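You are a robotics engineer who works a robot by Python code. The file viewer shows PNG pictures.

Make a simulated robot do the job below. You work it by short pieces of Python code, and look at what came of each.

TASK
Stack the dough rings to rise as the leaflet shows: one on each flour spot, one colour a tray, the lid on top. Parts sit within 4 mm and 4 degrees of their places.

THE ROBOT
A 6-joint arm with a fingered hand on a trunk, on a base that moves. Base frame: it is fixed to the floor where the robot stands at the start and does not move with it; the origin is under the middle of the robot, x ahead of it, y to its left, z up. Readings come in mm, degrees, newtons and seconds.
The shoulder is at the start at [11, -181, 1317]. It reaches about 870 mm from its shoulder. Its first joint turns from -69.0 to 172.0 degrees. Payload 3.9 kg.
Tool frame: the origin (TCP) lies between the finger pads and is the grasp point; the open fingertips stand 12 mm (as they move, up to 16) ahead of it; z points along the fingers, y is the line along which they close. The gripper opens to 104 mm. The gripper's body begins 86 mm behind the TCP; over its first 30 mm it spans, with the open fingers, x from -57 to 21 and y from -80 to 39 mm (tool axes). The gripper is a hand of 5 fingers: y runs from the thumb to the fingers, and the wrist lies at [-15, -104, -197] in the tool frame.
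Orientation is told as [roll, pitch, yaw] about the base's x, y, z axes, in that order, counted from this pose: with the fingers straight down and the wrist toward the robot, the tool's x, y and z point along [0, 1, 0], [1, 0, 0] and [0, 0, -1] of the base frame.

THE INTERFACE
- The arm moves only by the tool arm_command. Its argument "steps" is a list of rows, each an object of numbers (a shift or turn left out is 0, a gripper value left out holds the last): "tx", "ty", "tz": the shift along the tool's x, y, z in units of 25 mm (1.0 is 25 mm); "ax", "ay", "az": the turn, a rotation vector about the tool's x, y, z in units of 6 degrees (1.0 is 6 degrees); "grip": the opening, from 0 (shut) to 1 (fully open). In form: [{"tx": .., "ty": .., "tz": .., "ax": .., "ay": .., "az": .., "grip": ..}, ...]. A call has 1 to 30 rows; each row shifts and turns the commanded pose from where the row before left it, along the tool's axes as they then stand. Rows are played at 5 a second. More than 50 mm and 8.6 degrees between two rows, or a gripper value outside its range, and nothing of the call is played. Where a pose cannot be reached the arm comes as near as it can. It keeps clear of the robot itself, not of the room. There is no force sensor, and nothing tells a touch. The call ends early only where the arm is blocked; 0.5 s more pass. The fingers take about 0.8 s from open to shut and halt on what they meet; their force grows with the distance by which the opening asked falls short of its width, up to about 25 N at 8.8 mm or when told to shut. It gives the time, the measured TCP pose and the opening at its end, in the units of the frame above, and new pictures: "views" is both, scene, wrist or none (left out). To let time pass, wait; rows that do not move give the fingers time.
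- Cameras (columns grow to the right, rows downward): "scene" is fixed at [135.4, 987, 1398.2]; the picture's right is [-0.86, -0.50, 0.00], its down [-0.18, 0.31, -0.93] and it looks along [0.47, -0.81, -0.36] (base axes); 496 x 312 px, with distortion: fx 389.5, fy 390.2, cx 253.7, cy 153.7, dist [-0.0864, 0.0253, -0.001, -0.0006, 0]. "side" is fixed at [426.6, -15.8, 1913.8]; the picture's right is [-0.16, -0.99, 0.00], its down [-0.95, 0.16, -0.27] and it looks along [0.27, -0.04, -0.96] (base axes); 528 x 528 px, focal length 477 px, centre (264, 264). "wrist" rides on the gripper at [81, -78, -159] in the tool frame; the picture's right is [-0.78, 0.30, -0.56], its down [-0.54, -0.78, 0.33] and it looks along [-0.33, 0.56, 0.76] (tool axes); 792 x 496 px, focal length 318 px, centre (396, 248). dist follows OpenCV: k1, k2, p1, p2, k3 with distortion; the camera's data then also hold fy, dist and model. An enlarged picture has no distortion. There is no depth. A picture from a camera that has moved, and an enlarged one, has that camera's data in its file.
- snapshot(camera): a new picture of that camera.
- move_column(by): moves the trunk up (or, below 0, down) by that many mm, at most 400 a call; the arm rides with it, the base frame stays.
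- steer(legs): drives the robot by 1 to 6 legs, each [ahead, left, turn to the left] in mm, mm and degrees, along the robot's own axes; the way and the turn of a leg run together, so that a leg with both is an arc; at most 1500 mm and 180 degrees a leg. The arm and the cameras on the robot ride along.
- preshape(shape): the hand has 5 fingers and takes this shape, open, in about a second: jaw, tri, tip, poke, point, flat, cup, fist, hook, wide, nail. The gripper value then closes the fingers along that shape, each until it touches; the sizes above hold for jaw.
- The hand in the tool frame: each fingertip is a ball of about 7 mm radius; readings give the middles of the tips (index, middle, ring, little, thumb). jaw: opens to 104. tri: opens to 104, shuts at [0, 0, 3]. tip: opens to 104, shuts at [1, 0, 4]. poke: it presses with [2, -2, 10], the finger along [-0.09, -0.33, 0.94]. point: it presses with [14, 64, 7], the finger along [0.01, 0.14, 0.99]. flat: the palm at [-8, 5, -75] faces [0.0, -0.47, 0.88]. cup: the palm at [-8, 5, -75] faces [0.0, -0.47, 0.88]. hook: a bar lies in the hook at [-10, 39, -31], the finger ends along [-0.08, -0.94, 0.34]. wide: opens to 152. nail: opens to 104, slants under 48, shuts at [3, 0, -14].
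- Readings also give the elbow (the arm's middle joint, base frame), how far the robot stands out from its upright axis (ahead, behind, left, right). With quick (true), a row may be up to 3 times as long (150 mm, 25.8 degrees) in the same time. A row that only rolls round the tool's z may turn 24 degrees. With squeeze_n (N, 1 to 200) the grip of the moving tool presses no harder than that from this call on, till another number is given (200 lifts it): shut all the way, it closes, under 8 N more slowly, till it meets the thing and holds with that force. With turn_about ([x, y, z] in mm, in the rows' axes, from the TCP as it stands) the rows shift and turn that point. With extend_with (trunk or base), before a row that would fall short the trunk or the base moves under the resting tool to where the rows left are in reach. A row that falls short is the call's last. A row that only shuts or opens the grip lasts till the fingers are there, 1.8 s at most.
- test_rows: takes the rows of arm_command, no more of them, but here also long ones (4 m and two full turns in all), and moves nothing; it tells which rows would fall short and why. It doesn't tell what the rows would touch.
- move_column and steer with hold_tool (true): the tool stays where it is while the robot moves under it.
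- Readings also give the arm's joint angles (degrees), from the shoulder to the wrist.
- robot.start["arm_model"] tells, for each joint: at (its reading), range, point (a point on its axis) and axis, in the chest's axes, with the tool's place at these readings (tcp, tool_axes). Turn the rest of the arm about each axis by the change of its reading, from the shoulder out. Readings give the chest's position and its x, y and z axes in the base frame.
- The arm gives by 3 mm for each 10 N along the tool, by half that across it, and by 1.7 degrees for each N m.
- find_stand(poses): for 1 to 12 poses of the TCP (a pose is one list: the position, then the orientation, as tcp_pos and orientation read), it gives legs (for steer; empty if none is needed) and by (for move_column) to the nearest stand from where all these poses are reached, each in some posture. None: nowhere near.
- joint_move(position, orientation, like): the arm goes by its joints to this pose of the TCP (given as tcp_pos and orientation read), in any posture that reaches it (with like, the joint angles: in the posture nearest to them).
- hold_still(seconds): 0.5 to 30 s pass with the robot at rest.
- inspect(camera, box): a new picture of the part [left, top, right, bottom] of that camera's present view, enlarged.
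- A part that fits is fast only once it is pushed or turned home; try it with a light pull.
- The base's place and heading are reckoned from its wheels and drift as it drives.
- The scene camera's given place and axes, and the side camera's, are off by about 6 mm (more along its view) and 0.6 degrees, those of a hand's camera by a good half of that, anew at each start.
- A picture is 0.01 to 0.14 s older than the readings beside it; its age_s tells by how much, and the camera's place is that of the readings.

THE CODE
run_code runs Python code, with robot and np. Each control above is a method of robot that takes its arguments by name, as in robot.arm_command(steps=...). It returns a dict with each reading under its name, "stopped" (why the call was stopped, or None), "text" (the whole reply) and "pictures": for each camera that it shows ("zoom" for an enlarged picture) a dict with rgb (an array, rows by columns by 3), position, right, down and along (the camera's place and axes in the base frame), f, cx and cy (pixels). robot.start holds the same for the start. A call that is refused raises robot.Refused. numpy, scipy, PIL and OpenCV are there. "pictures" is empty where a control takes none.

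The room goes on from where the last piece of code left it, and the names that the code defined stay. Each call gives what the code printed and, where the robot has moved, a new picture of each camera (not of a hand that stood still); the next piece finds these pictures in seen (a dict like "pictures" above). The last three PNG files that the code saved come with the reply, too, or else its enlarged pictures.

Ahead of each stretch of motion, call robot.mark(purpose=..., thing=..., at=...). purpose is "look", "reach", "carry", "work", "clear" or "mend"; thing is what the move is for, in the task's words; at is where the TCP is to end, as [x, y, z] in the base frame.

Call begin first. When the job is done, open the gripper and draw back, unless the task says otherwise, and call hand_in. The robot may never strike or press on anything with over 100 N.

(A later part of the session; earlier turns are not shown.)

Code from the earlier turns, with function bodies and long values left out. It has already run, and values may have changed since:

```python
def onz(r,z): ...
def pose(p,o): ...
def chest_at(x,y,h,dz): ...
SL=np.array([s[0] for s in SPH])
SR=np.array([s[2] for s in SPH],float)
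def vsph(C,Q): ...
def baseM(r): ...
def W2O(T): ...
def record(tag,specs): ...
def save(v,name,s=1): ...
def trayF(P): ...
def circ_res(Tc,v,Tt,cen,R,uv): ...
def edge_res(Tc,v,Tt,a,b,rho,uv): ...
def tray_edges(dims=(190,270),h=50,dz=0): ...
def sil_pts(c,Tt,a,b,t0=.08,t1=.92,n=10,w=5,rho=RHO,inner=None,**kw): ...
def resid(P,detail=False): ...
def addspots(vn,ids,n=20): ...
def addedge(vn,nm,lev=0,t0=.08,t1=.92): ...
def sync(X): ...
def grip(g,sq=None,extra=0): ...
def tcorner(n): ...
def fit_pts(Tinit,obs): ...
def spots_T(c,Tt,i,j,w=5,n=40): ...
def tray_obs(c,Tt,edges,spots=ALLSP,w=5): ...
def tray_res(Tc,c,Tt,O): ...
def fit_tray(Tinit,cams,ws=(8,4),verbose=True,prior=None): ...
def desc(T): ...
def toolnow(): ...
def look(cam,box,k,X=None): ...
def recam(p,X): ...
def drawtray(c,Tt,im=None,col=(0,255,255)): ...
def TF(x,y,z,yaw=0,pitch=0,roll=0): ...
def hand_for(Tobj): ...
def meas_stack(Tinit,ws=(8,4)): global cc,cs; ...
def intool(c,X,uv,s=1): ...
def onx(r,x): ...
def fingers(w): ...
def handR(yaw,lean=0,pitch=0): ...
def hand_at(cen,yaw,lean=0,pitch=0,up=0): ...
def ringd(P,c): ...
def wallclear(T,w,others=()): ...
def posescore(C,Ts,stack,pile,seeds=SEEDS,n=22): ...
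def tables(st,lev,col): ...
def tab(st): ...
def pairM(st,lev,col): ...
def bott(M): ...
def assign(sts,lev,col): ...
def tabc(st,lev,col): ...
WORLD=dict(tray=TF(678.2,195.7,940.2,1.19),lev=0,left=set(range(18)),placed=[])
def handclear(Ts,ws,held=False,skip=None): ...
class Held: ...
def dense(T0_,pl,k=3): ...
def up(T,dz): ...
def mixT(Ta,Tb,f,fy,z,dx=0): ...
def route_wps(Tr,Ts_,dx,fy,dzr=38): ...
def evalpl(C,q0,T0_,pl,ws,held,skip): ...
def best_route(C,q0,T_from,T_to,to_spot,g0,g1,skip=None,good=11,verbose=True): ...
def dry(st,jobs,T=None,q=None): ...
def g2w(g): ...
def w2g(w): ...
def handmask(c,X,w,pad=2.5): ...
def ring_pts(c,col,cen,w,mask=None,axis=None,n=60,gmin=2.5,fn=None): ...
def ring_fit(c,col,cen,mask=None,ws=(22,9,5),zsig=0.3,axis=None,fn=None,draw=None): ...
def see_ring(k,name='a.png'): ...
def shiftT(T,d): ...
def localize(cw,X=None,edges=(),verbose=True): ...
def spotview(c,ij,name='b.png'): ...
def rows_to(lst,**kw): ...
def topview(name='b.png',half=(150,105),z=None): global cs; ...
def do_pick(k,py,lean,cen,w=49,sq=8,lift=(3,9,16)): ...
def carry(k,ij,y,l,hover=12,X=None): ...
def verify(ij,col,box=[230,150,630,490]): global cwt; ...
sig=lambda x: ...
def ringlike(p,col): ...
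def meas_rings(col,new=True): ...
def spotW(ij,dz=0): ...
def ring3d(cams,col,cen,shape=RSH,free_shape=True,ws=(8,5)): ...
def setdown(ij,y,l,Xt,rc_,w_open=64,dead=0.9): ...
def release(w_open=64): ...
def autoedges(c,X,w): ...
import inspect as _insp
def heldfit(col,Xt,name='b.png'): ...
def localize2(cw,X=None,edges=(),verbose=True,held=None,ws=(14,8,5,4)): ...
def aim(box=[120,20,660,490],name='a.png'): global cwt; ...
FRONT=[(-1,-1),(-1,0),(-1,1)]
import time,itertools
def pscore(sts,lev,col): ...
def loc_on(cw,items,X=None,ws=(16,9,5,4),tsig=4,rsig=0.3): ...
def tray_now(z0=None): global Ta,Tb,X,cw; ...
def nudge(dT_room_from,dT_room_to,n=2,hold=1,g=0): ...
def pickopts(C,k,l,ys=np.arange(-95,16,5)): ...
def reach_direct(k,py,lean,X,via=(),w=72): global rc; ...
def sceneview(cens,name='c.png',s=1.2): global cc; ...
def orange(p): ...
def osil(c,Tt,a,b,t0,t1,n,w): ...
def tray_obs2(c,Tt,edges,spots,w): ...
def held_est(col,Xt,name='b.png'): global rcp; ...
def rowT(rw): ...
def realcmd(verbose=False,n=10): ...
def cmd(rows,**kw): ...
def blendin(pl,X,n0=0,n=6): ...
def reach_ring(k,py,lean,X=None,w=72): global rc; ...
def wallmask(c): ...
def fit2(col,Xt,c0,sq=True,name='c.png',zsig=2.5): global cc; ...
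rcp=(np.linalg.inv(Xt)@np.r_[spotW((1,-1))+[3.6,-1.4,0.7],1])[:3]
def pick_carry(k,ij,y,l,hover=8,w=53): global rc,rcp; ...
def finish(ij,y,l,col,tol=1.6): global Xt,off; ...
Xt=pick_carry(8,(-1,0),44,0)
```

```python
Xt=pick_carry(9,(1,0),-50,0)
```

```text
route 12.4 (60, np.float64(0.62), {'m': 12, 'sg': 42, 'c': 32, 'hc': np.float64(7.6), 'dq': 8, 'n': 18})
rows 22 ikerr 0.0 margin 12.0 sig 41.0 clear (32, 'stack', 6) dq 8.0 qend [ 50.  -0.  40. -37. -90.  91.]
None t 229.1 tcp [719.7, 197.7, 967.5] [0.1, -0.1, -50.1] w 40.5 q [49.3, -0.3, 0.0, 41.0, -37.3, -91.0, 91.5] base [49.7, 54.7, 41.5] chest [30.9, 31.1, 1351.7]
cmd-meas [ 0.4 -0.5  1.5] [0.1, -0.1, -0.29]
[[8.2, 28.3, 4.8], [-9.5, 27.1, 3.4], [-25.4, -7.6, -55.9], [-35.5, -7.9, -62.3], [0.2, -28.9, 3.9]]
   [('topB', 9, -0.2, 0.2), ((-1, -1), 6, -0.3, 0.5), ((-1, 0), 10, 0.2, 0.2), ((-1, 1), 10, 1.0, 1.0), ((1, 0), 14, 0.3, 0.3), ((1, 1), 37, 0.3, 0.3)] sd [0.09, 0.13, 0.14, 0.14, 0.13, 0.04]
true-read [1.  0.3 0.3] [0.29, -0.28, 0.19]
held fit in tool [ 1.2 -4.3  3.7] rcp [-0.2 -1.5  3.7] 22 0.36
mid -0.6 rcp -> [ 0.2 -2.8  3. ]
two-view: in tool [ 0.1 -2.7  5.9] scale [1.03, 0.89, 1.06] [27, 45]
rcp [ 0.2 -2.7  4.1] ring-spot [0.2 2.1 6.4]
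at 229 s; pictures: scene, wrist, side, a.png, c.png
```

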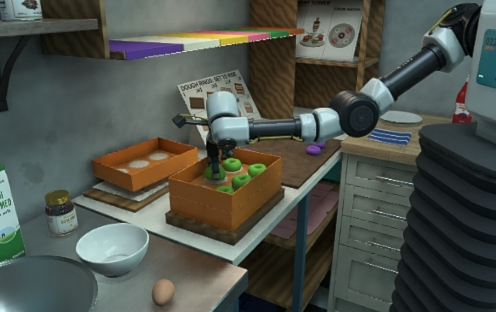

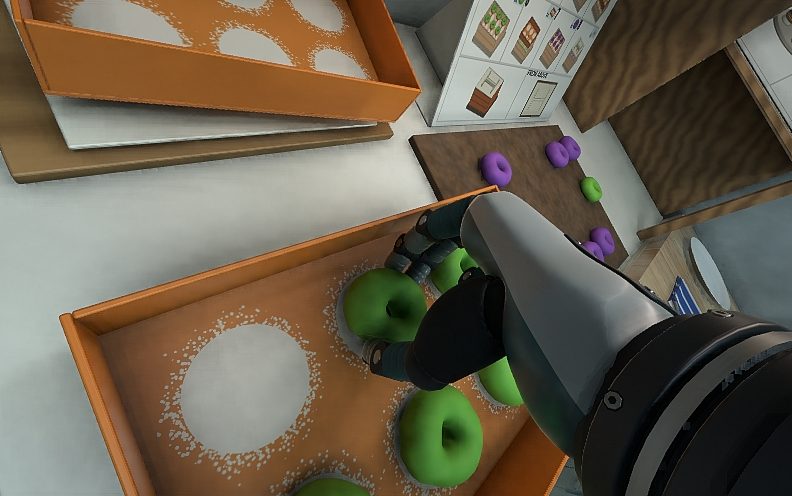

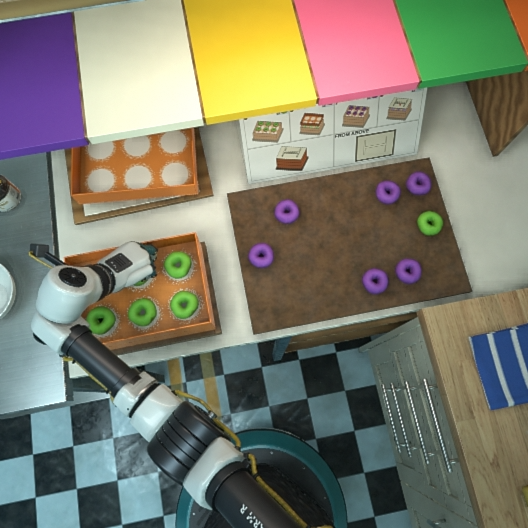

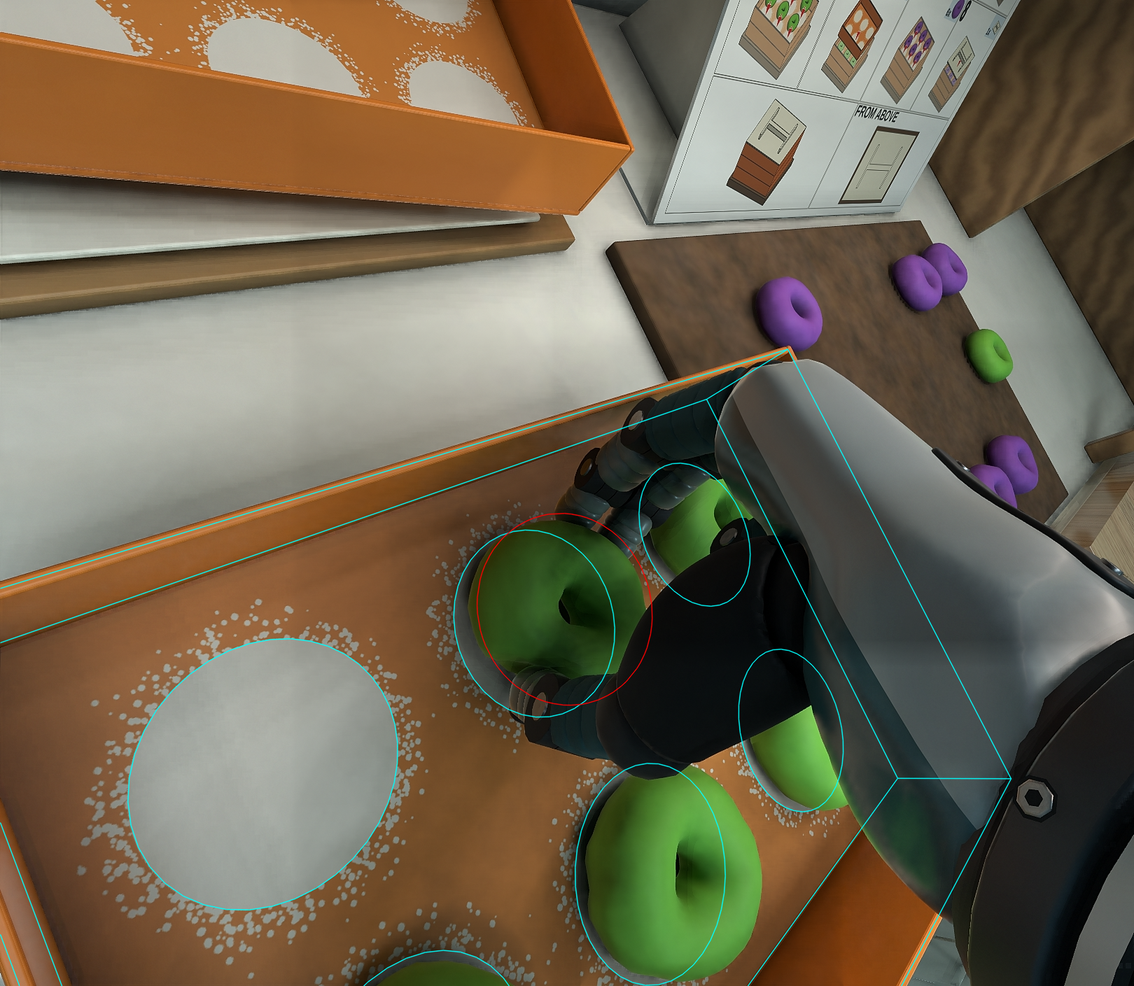

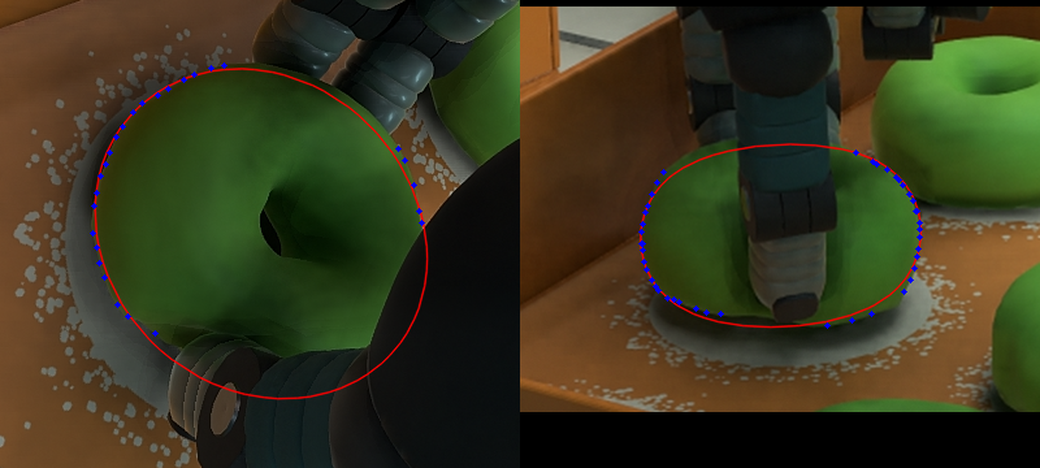

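```python
rcp[1]+=1.0
if finish((1,0),-50,0,'G'):
    cen=reach_ring(11,-65,12,Xt);WORLD['placed'].append((1,0));meas_rings('G')
```

```text
None t 229.8 tcp [719.1, 196.3, 962.0] [0.2, 0.1, -50.1] w 40.5 q [48.7, -0.2, 0.0, 41.0, -37.2, -90.6, 91.7] base [49.7, 54.7, 41.5] chest [30.9, 31.0, 1351.7]
[[8.2, 28.3, 4.8], [-9.5, 27.1, 3.4], [-25.4, -7.6, -55.9], [-35.5, -7.9, -62.3], [0.2, -28.9, 3.9]]
   [('topB', 9, -0.2, 0.2), ((-1, -1), 6, -0.5, 0.9), ((-1, 0), 8, 0.2, 0.3), ((-1, 1), 9, 1.2, 1.2), ((1, 0), 14, 0.2, 0.2), ((1, 1), 39, 0.4, 0.4)] sd [0.08, 0.13, 0.14, 0.13, 0.13, 0.04]
true-read [ 1.  -0.7  0.3] [0.21, -0.3, 0.19]
ring-spot [ 0.2 -1.1  0.9]
None t 231.7 tcp [718.5, 195.8, 961.6] [0.1, 0.0, -50.0] w 62.4 q [48.7, -0.2, 0.0, 40.9, -37.2, -90.4, 91.8] base [49.7, 54.7, 41.5] chest [30.8, 31.0, 1351.7]
[[9.0, 36.6, 5.0], [-9.7, 37.8, 3.4], [-24.9, -7.1, -55.0], [-35.5, -7.9, -62.3], [0.9, -39.1, 2.6]]
   [('topB', 9, -0.2, 0.2), ((-1, -1), 6, -0.5, 0.8), ((-1, 0), 9, 0.1, 0.3), ((-1, 1), 9, 0.9, 0.9), ((1, 0), 12, 0.3, 0.3), ((1, 1), 39, 0.3, 0.4)] sd [0.08, 0.12, 0.14, 0.13, 0.12, 0.04]
true-read [1.4 0.1 0.1] [0.34, -0.38, 0.11]
two-view: in tool [-0.1 -2.3  5.6] scale [1.02, 1.01, 1.04] [34, 45]
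relaxed [-0.6 -0.5 -1.2]
  route 12.1 (95, np.float64(0.71), {'m': 17, 'sg': 28, 'c': 39, 'hc': np.float64(7.3), 'dq': 10, 'n': 21})
rows 21 ikerr 0.0 margin 17.0 sig 28.0 clear (39, 'rings', 6) dq 10.0 qend [ -6.  60.  40.  34. -40.  89.]
None t 237.1 tcp [744.9, -461.4, 888.4] [12.1, -0.1, -64.8] w 72.2 q [-13.5, 62.2, 0.0, 46.7, 34.6, -41.6, 95.5] base [49.7, 54.7, 41.5] chest [31.4, 25.5, 1351.5]
cmd-meas [ 1.4  0.6 -0.7] [0.1, -0.1, 0.03]
ring 11 seen-known [-0.7 -0.4 -0.1] 41 0.29
ring in tool [ 0.4 -0.6  4.9]
(-1, 1) off x 1.2 y 0.2  |1.3|  (to base 0.5)  size 57.3 x 58.7
(1, -1) off x 0.7 y 0.5  |0.8|  (to base 1.0)  size 56.3 x 58.8
(-1, -1) off x 0.2 y 0.4  |0.4|  (to base 1.4)  size 56.1 x 58.0
(-1, 0) off x 1.1 y 0.3  |1.1|  (to base 0.3)  size 57.3 x 57.9
(1, 0) off x -0.4 y -1.8  |1.8|  (to base 3.2)  size 54.9 x 60.5
at 237 s; pictures: scene, wrist, side, c.png, a.png, b.png
```

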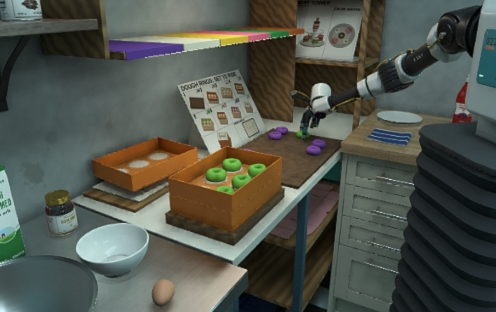

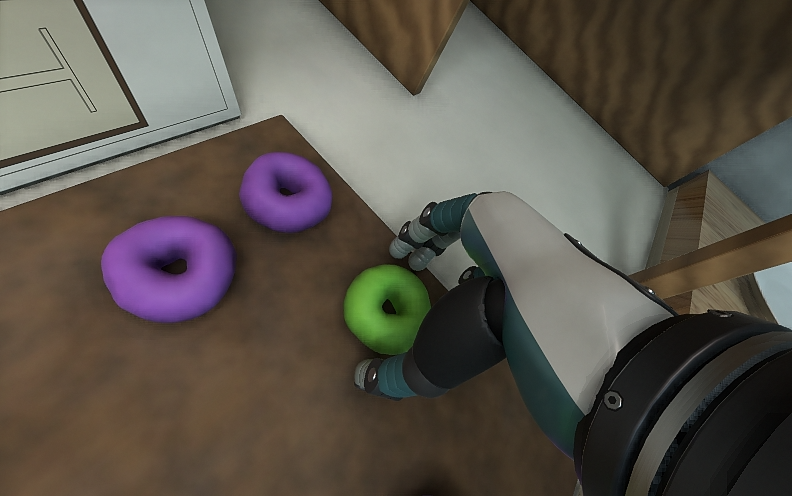

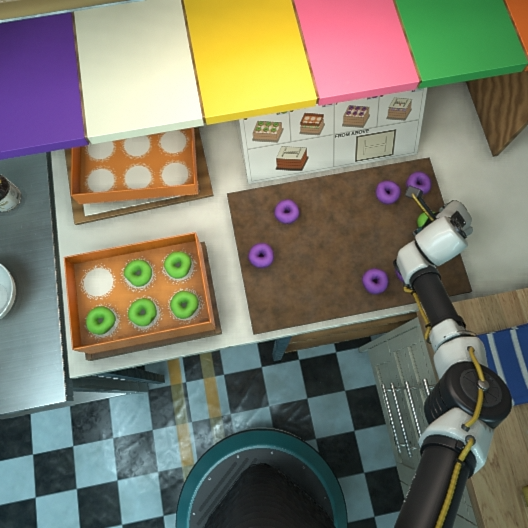

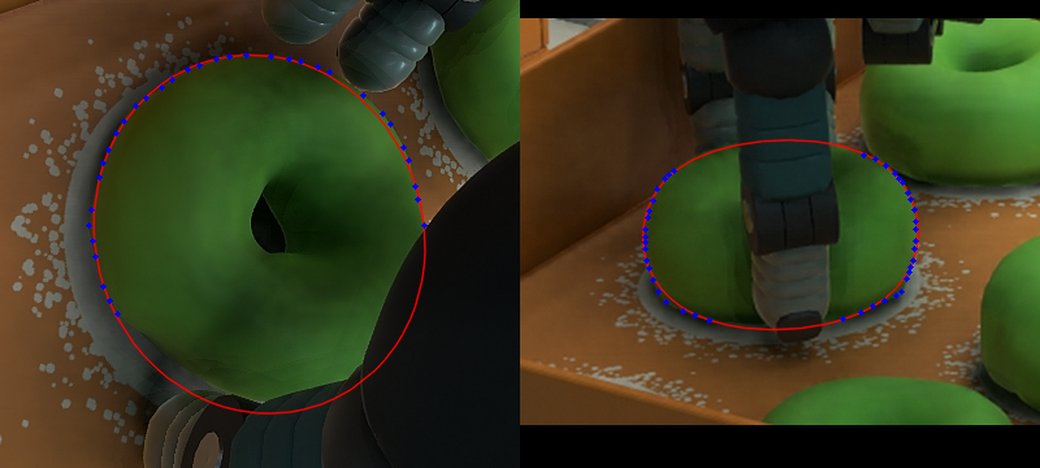

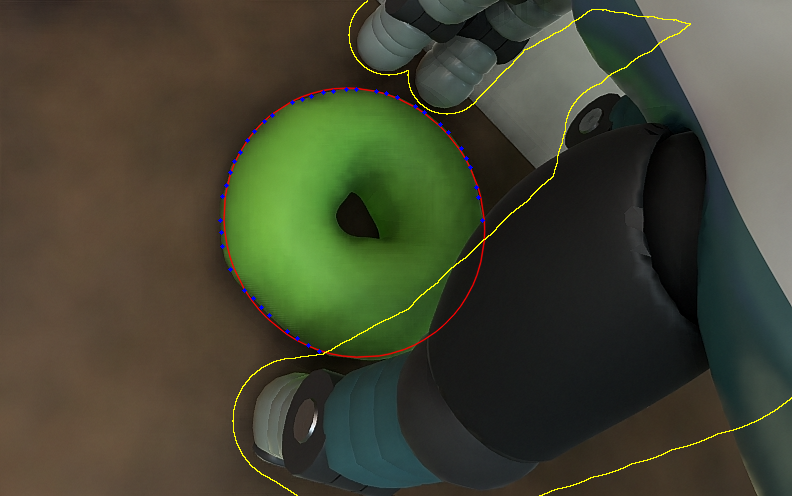

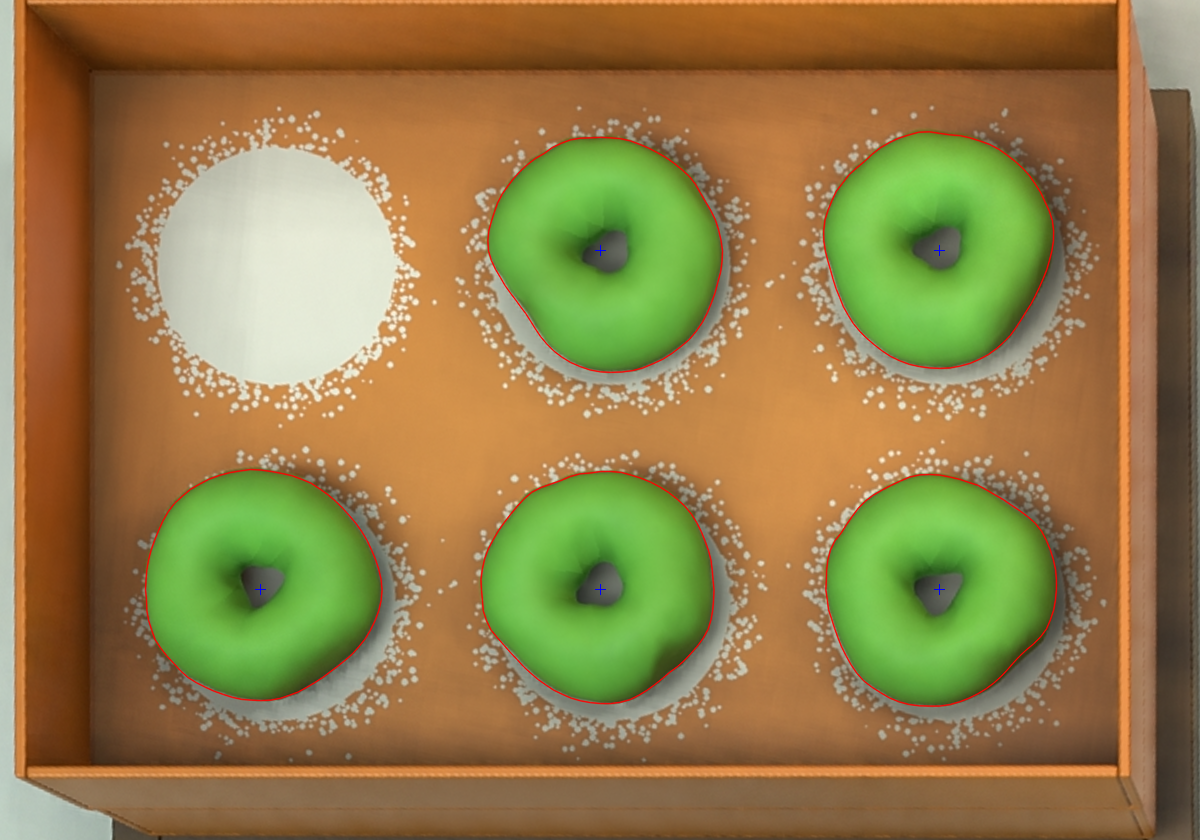

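```python
Xt=pick_carry(11,(1,1),-47,12)
```

```text
route 11.1 (95, 0.0, {'m': 12, 'sg': 27, 'c': 29, 'hc': np.float64(10.1), 'dq': 10, 'n': 23})
rows 27 ikerr 0.0 margin 12.0 sig 27.0 clear (29, 'stack', 6) dq 10.0 qend [ 52.  -6.  33. -42. -79. 103.]
None t 245.0 tcp [715.9, 280.1, 971.5] [12.0, 0.2, -46.6] w 41.8 q [50.6, -6.2, 0.0, 37.5, -42.0, -80.8, 100.9] base [49.7, 54.7, 41.5] chest [31.5, 31.9, 1352.0]
cmd-meas [ 0.3  0.8 -0.8] [-0.24, 0.0, 0.16]
[[8.0, 26.3, 3.7], [-10.0, 26.4, 4.2], [-23.4, -7.0, -57.0], [-37.2, -8.0, -62.1], [-1.0, -31.5, 3.7]]
   [('topB', 4, 0.1, 0.1), ('topB', 4, -0.0, 0.0), ('topR', 8, 0.0, 0.0), ((-1, 0), 10, 0.1, 0.1), ((-1, 1), 5, -2.1, 2.1), ((1, 1), 10, 0.0, 0.1)] sd [0.12, 0.08, 0.19, 0.09, 0.12, 0.06]
true-read [0.5 0.3 0.8] [0.03, -0.02, 0.08]
held fit in tool [-1.1 -5.5  5.3] rcp [ 0.3 -1.5  5.6] 19 0.23
mid -2.6 rcp -> [-0.7 -4.3  4.9]
two-view: in tool [-0.3 -5.6  3.7] scale [1.02, 0.89, 1.06] [22, 9]
rcp [-0.3 -5.1  3.3] ring-spot [-3.1  1.4 11.7]
at 245 s; pictures: scene, wrist, side, a.png, c.png
```

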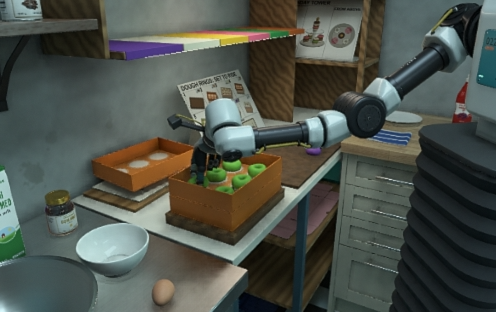

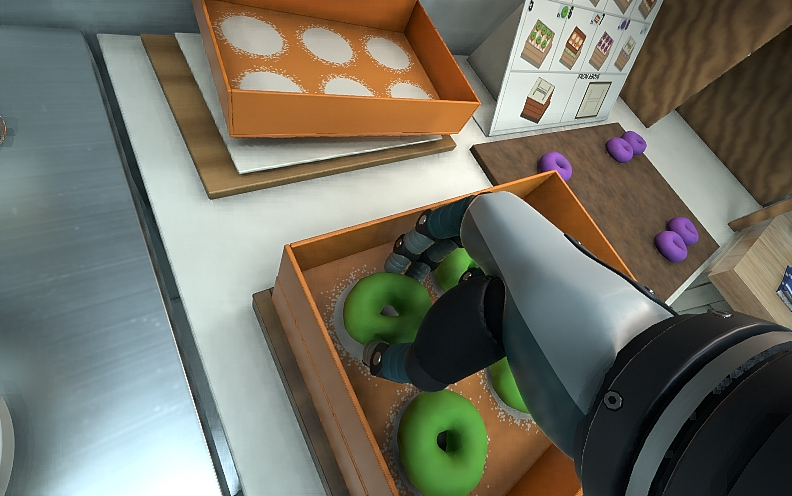

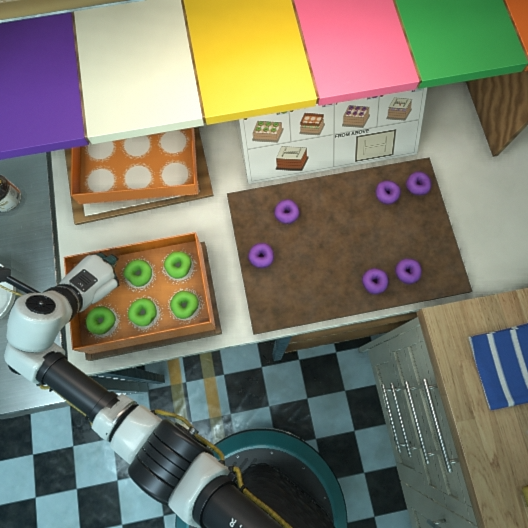

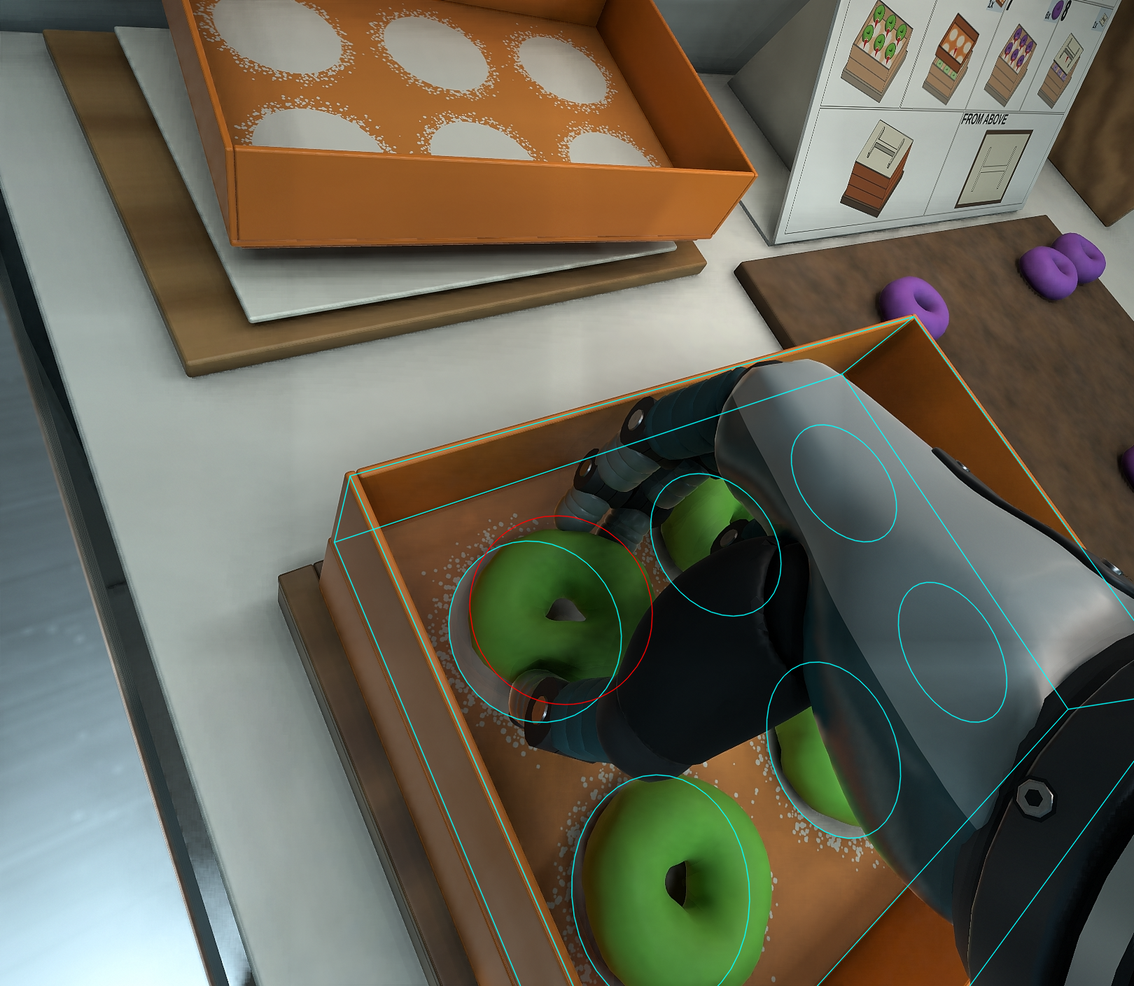

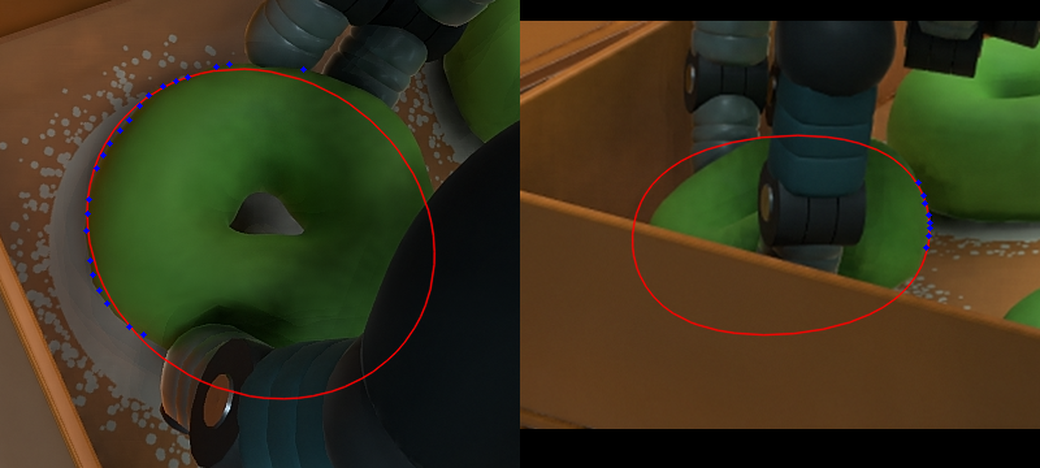

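```python
rcp=np.array([-1.1,-3.6,4.9]);print((Xt@np.r_[rcp,1])[:3]-spotW((1,1)))
finish((1,1),-47,12,'G')
```

```text
[-2.4  0.  10. ]
None t 245.7 tcp [719.8, 281.0, 961.8] [12.0, 0.2, -46.6] w 41.8 q [51.3, -5.9, 0.0, 33.9, -42.1, -78.6, 102.6] base [49.7, 54.7, 41.5] chest [31.5, 31.9, 1352.0]
[[7.6, 25.7, 4.3], [-10.0, 26.4, 4.2], [-23.4, -7.0, -57.0], [-37.2, -8.0, -62.1], [-1.0, -31.5, 3.7]]
   [('topB', 4, 0.2, 0.2), ('topB', 4, -0.1, 0.1), ('topR', 11, -0.0, 0.0), ((-1, 0), 10, -0.0, 0.2), ((-1, 1), 4, 0.4, 0.5), ((1, 1), 4, -0.8, 1.0)] sd [0.11, 0.12, 0.16, 0.06, 0.11, 0.05]
true-read [-0.5 -0.8 -0.5] [-0.04, -0.03, 0.02]
ring-spot [ 0.5 -0.2 -1. ]
None t 247.1 tcp [720.0, 281.0, 961.9] [12.0, 0.2, -46.6] w 63.7 q [51.4, -5.9, 0.0, 33.9, -42.1, -78.6, 102.6] base [49.7, 54.7, 41.5] chest [31.4, 32.0, 1352.0]
[[8.5, 37.3, 4.0], [-7.6, 38.1, 3.8], [-24.4, -7.1, -56.4], [-37.2, -8.0, -62.1], [0.1, -38.5, 3.2]]
   [('topB', 4, 0.1, 0.1), ('topB', 4, -0.0, 0.0), ('topR', 10, 0.0, 0.0), ((-1, 0), 10, 0.1, 0.1), ((-1, 1), 4, -2.2, 2.2), ((1, 0), 4, 0.1, 0.1), ((1, 1), 5, -0.1, 0.1)] sd [0.11, 0.1, 0.19, 0.08, 0.11, 0.06]
true-read [-0.6 -0.6 -0.3] [0.02, -0.03, 0.07]
two-view: in tool [-1.3 -2.   5.3] scale [1.01, 0.98, 1.03] [34, 12]
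relaxed [ 1.6 -1.2 -1.2]
at 247 s; pictures: scene, wrist, side, c.png
```

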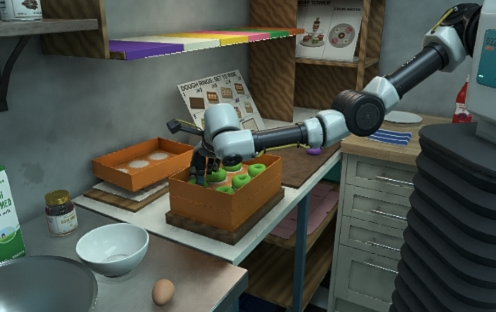

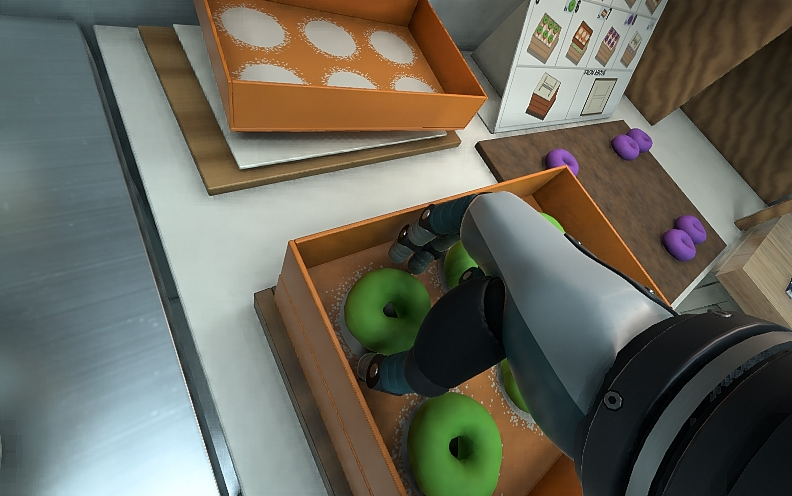

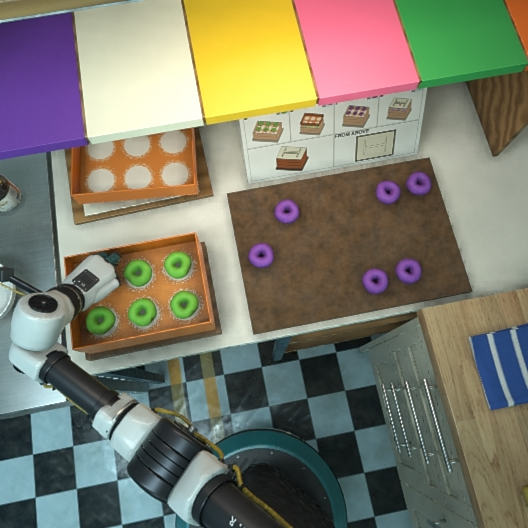

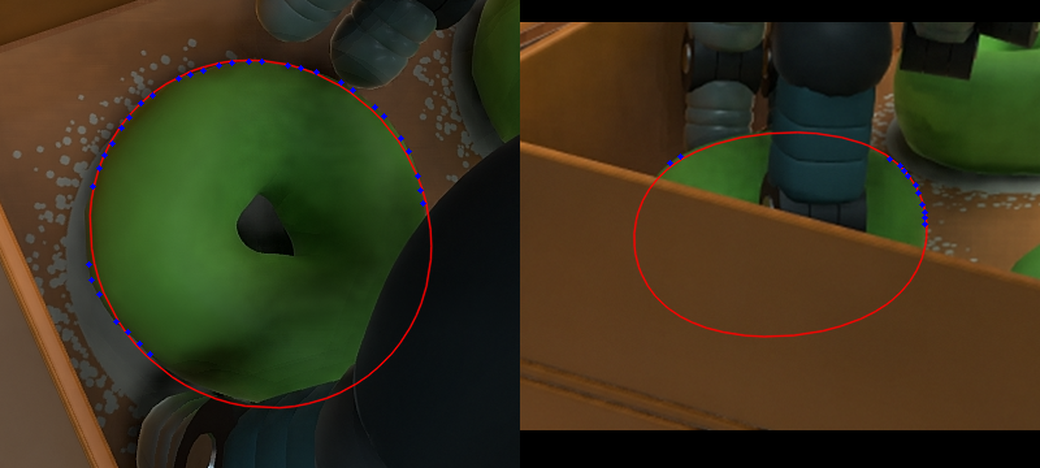

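```python
ps=look('side',[50,115,225,230],5);pc=look('scene',[78,125,208,215],7);cw=look('wrist',[130,0,500,200],3,Xt)
P2=fit_tray(TF(998.5,179,957.8,-4),[(ps,[('topL',.6,.95)],FRONT),(pc,['topB','topR','vBL','vFR'],[(1,-1),(1,0)])],ws=(22,14,8,4));print(desc(P2))
save(drawtray(ps,P2),'a.png',1.0);save(drawtray(pc,P2),'b.png',1.1);save(drawtray(cw,P2),'c.png',1.0)
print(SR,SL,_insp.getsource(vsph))
```

```text
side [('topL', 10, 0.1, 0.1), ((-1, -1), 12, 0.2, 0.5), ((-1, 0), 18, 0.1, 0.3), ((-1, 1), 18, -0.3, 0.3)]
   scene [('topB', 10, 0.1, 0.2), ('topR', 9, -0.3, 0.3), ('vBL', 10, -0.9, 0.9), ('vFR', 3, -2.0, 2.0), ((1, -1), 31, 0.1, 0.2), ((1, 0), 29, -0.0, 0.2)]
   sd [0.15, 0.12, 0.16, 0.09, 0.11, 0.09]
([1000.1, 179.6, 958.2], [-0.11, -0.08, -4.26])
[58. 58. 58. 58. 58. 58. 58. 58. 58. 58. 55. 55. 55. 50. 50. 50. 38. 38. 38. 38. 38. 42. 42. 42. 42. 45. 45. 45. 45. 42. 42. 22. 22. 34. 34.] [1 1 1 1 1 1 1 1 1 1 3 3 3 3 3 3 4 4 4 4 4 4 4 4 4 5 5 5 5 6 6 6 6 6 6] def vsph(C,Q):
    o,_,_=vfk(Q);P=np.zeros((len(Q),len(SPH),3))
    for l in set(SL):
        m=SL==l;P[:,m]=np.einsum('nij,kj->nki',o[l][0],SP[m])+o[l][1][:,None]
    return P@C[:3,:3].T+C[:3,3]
at 247 s; pictures: a.png, b.png, c.png
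```

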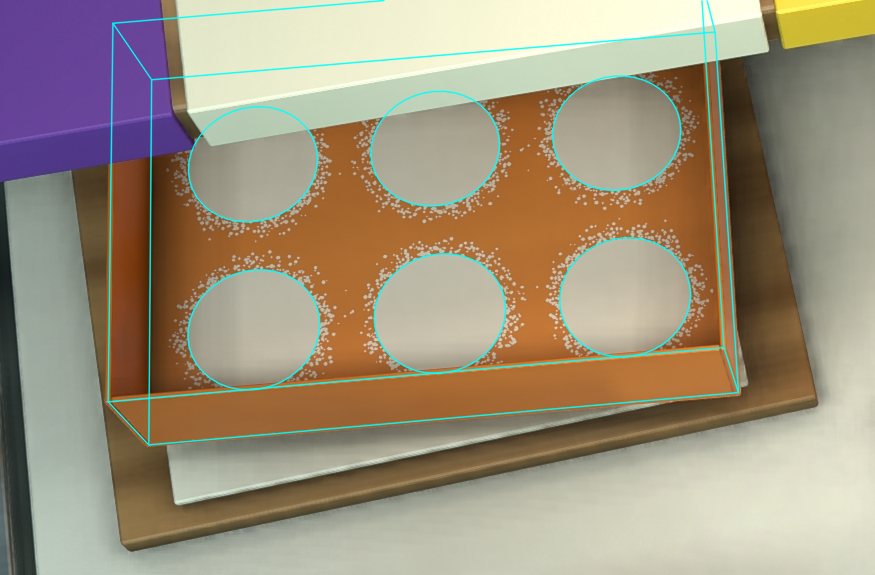

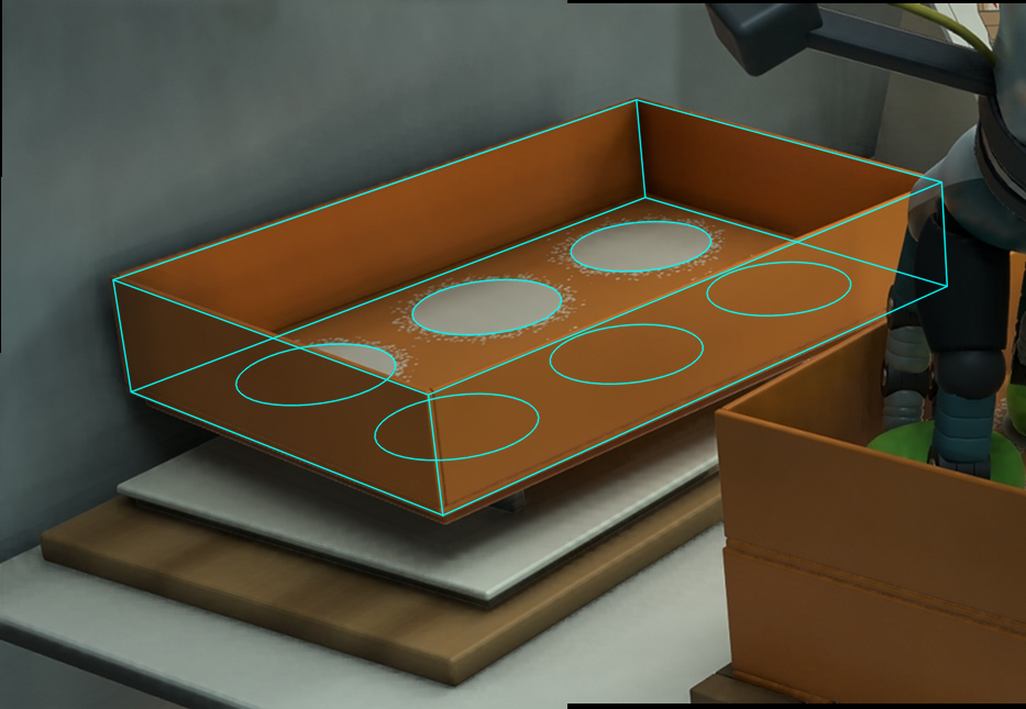

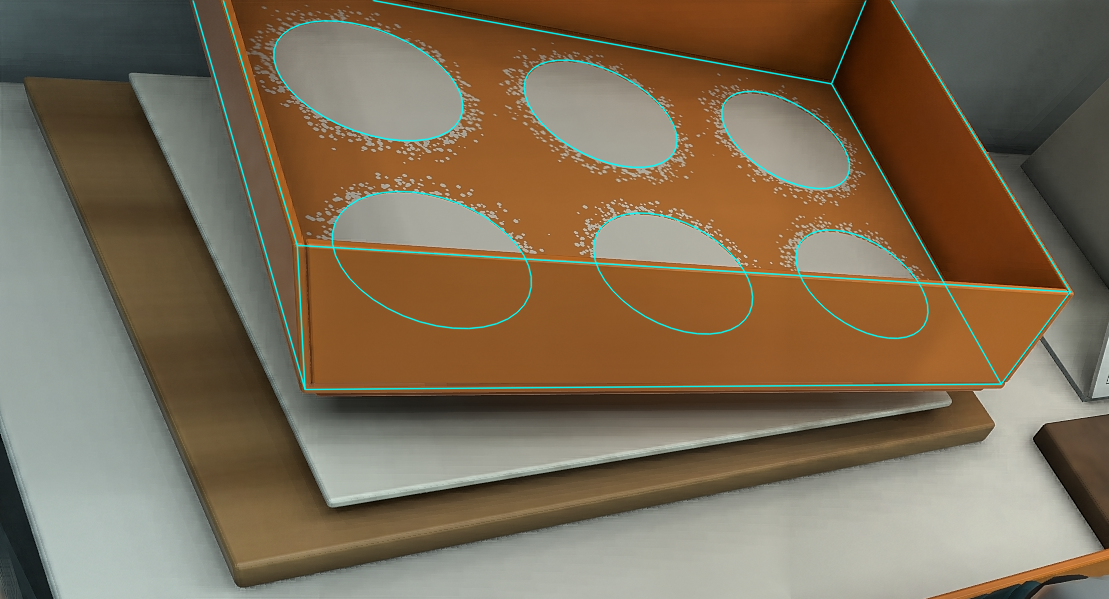

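```python
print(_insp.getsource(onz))
for nm,uv,z in [('pad BL top',(25,77),870),('lid BL',(130,73),881),('pad FL top',(236,570),870),('lid FL',(331,501),881),('lid FR',(950,400),881),('pad FR',(994,421),870),('wall/table L',(8,82),858),('wall/table L',(8,82),862),('wall/table R',(1005,152),858),('wall/table R',(1005,152),862)]:
    print(nm,np.round(onz(cw,np.array(uv,float),z),1))
for nm,uv,z in [('scene wall/table',(5/1.1,562/1.1),858),('scene wall/table',(60/1.1,535/1.1),858),('pad BL',(42/1.1,533/1.1),870),('lid BL',(119/1.1,487/1.1),881),('lid FL',(487/1.1,594/1.1),881)]:
    print(nm,np.round(onz(pc,np.array(uv,float),z),1))
```

```text
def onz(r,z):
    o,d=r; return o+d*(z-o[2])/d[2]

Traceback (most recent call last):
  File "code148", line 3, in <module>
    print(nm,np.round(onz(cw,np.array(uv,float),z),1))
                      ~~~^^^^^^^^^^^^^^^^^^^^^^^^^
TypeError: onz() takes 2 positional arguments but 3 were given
at 247 s; pictures: none, as the robot has not moved
```

```python
def bp(c,uv,z):
    d=c['right']*(uv[0]-c['cx'])/c['f']+c['down']*(uv[1]-c['cy'])/c['f']+c['along'];return onz((np.array(c['position']),d),z)
for nm,uv,z in [('pad BL top',(25,77),870),('lid BL',(130,73),881),('pad FL top',(236,570),870),('lid FL',(331,501),881),('lid FR',(950,400),881),('pad FR',(994,421),870),('wall/table L',(8,82),858),('wall/table L',(8,82),862),('wall/table R',(1005,152),858),('wall/table R',(1005,152),862)]:
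    print(nm,np.round(bp(cw,uv,z),1))
for nm,uv,z in [('scene wall/table',(5/1.1,562/1.1),858),('scene wall/table',(60/1.1,535/1.1),858),('pad BL',(42/1.1,533/1.1),870),('lid BL',(119/1.1,487/1.1),881),('lid FL',(487/1.1,594/1.1),881)]:
    print(nm,np.round(bp(pc,uv,z),1))
```

```text
pad BL top [1097.3  359.2  870. ]
lid BL [1087.9  328.8  881. ]
pad FL top [887.6 347.8 870. ]
lid FL [899.5 318.1 881. ]
lid FR [915.   51.2 881. ]
pad FR [909.4  18.4 870. ]
wall/table L [1111.5  364.1  858. ]
wall/table L [1105.7  364.2  862. ]
wall/table R [1123.3 -148.1  858. ]
wall/table R [1117.3 -140.7  862. ]
scene wall/table [1113.2  364.3  858. ]
scene wall/table [1114.7  338.6  858. ]
pad BL [1100.2  355.5  870. ]
lid BL [1088.4  327.9  881. ]
lid FL [900.7 317.8 881. ]
at 247 s; pictures: none, as the robot has not moved
```

```python
S3=TF(677.6,195.6,1040.2,1.65)
def tray3poses(py,pp):
    G=pose([-91.6,0.3,-28],[0.3,pp,py]);H=pose([-91.6,0.3,-28],[0.3,pp+1,py+7])
    return [P2@G,shiftT(P2@G,[-10,0,0]),TF(985,180,1068,0)@H,up(S3,28)@H,S3@H,up(S3,56)@H]
out=[]
for py,pp in ((0,-17),(6,-17),(3,-13)):
  Tg=tray3poses(py,pp)
  for x in (30,55,80):
    for y in (100,130,160,190,220):
        for hh in (34,38,42,46,50,54):
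            s,q=posescore(chest_at(x,y,hh,35),Tg,991,900,n=16);out.append((round(s.min(),1),py,pp,(x,y,hh,35),s.round().astype(int).tolist()))
for py,pp in ((0,-17),(6,-17),(3,-13)):
    for o in sorted([o for o in out if o[1:3]==(py,pp)],reverse=True)[:8]:print(o)
```

```text
(np.float64(5.5), 0, -17, (80, 220, 38, 35), [5, 6, 42, 9, 11, 6])
(np.float64(4.0), 0, -17, (80, 220, 34, 35), [4, 6, 38, 5, 4, 6])
(np.float64(4.0), 0, -17, (55, 220, 42, 35), [4, 5, 44, 10, 14, 6])
(np.float64(3.8), 0, -17, (80, 190, 42, 35), [4, 4, 44, 9, 9, 6])
(np.float64(3.2), 0, -17, (80, 190, 46, 35), [3, 3, 43, 7, 11, 3])
(np.float64(2.9), 0, -17, (80, 220, 42, 35), [5, 5, 44, 6, 10, 3])
(np.float64(2.9), 0, -17, (55, 190, 46, 35), [3, 3, 44, 10, 14, 7])
(np.float64(2.4), 0, -17, (80, 160, 46, 35), [2, 2, 44, 9, 8, 7])
(np.float64(7.0), 6, -17, (80, 190, 38, 35), [9, 10, 41, 8, 7, 7])
(np.float64(6.5), 6, -17, (80, 220, 34, 35), [12, 12, 40, 10, 9, 7])
(np.float64(6.3), 6, -17, (55, 190, 42, 35), [6, 9, 42, 11, 15, 8])
(np.float64(6.2), 6, -17, (55, 160, 46, 35), [6, 7, 42, 12, 15, 8])
(np.float64(5.5), 6, -17, (80, 160, 42, 35), [7, 7, 42, 7, 6, 8])
(np.float64(5.5), 6, -17, (55, 160, 50, 35), [6, 6, 41, 9, 13, 5])
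(np.float64(5.0), 6, -17, (80, 160, 46, 35), [7, 6, 41, 8, 12, 5])
(np.float64(4.5), 6, -17, (80, 130, 46, 35), [5, 5, 41, 5, 5, 6])
(np.float64(8.8), 3, -13, (55, 100, 54, 35), [9, 13, 32, 14, 18, 11])
(np.float64(8.7), 3, -13, (80, 100, 54, 35), [12, 12, 32, 11, 12, 9])
(np.float64(8.0), 3, -13, (80, 220, 34, 35), [10, 19, 34, 10, 8, 8])
(np.float64(7.3), 3, -13, (80, 130, 50, 35), [14, 14, 32, 10, 12, 7])
(np.float64(6.8), 3, -13, (55, 130, 54, 35), [14, 13, 32, 10, 14, 7])
(np.float64(6.5), 3, -13, (80, 190, 38, 35), [17, 18, 33, 8, 7, 8])
(np.float64(6.3), 3, -13, (55, 130, 50, 35), [6, 14, 32, 13, 17, 10])
(np.float64(6.2), 3, -13, (80, 160, 46, 35), [16, 15, 32, 9, 13, 6])
at 247 s; pictures: none, as the robot has not moved
```

```python
def tray3poses(py,pp):
    G=pose([-91.6,0.3,-28],[0.3,pp,py]);H=pose([-91.6,0.3,-28],[0.3,pp+1,py+7])
    return [P2@G,shiftT(P2@G,[-10,0,0]),up(S3,24)@H,S3@H,up(S3,44)@H]
Tg=tray3poses(6,-13);A=[]
for x in (30,55,80):
    for y in (70,100,130,160,190,220,250):
        for hh in (30,34,38,42,46,50,54,58):
            s,q=posescore(chest_at(x,y,hh,35),Tg,991,900,n=16)
            if s.min()>=7:A.append(((x,y,hh,35),round(s.min(),1)))
print(A)
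TAB={}
B=[(x,y,hh,35) for x in (50,90,130) for y in (-60,-20,20,60,100,140,180,220) for hh in (24,30,36,42,48)]
for st in [a for a,_ in A]+B:tabc(st,2,'P')
R=sorted([(min(pscore([a,b],2,'P'),sa),pscore([a,b],2,'P'),sa,a,b) for a,sa in A for b in B],reverse=True)
for r_ in R[:12]:print(np.round(r_[:3],1),r_[3:])
R2=sorted([(pscore([a,b],2,'P'),a,b) for a,b in itertools.combinations(B,2)],reverse=True)
for r_ in R2[:10]:print(np.round(r_[0],1),r_[1:])
print(sorted([(round(pscore([b],2,'P'),1),b) for b in TAB],reverse=True)[:4])
```

```text
[((55, 70, 58, 35), np.float64(12.4)), ((55, 100, 54, 35), np.float64(11.5)), ((55, 100, 58, 35), np.float64(8.1)), ((55, 130, 50, 35), np.float64(9.7)), ((55, 130, 54, 35), np.float64(7.3)), ((80, 70, 54, 35), np.float64(7.0)), ((80, 70, 58, 35), np.float64(10.1)), ((80, 100, 54, 35), np.float64(8.7)), ((80, 130, 50, 35), np.float64(7.5)), ((80, 160, 42, 35), np.float64(7.5)), ((80, 190, 38, 35), np.float64(8.7)), ((80, 220, 34, 35), np.float64(8.4))]
[5.9 5.9 8.4] ((80, 220, 34, 35), (130, -20, 48, 35))
[5.9 5.9 8.4] ((80, 220, 34, 35), (130, -20, 42, 35))
[5.9 5.9 8.4] ((80, 220, 34, 35), (130, -60, 48, 35))
[5.9 5.9 8.4] ((80, 220, 34, 35), (90, -60, 48, 35))
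[4.8 4.8 8.4] ((80, 220, 34, 35), (130, 20, 42, 35))
[3.9 3.9 8.4] ((80, 220, 34, 35), (130, -60, 42, 35))
[3.7 3.7 8.4] ((80, 220, 34, 35), (90, -20, 48, 35))
[3.6 3.6 8.4] ((80, 220, 34, 35), (90, -60, 42, 35))
[3.2 3.2 8.4] ((80, 220, 34, 35), (130, 20, 48, 35))
[3.2 3.2 8.7] ((80, 190, 38, 35), (90, -60, 42, 35))
[2.4 2.4 7.5] ((80, 160, 42, 35), (90, -60, 42, 35))
[1.5 1.5 8.4] ((80, 220, 34, 35), (130, -20, 36, 35))
9.9 ((50, 220, 30, 35), (90, -60, 48, 35))
8.9 ((50, 180, 36, 35), (90, -60, 48, 35))
8.7 ((50, 100, 36, 35), (90, -60, 48, 35))
8.1 ((50, 100, 36, 35), (130, 20, 42, 35))
8.1 ((50, 100, 36, 35), (130, -20, 42, 35))
8.1 ((50, 100, 36, 35), (130, -60, 48, 35))
8.1 ((50, 100, 36, 35), (90, -60, 42, 35))
7.6 ((50, 60, 36, 35), (130, 20, 42, 35))
7.6 ((50, 60, 36, 35), (130, -20, 42, 35))
7.6 ((50, 60, 36, 35), (130, -60, 48, 35))
[(np.float64(-3.6), (130, -60, 42, 35)), (np.float64(-5.8), (130, 20, 36, 35)), (np.float64(-7.8), (130, -20, 36, 35)), (np.float64(-20.0), (130, 220, 48, 35))]
at 247 s; pictures: none, as the robot has not moved
```

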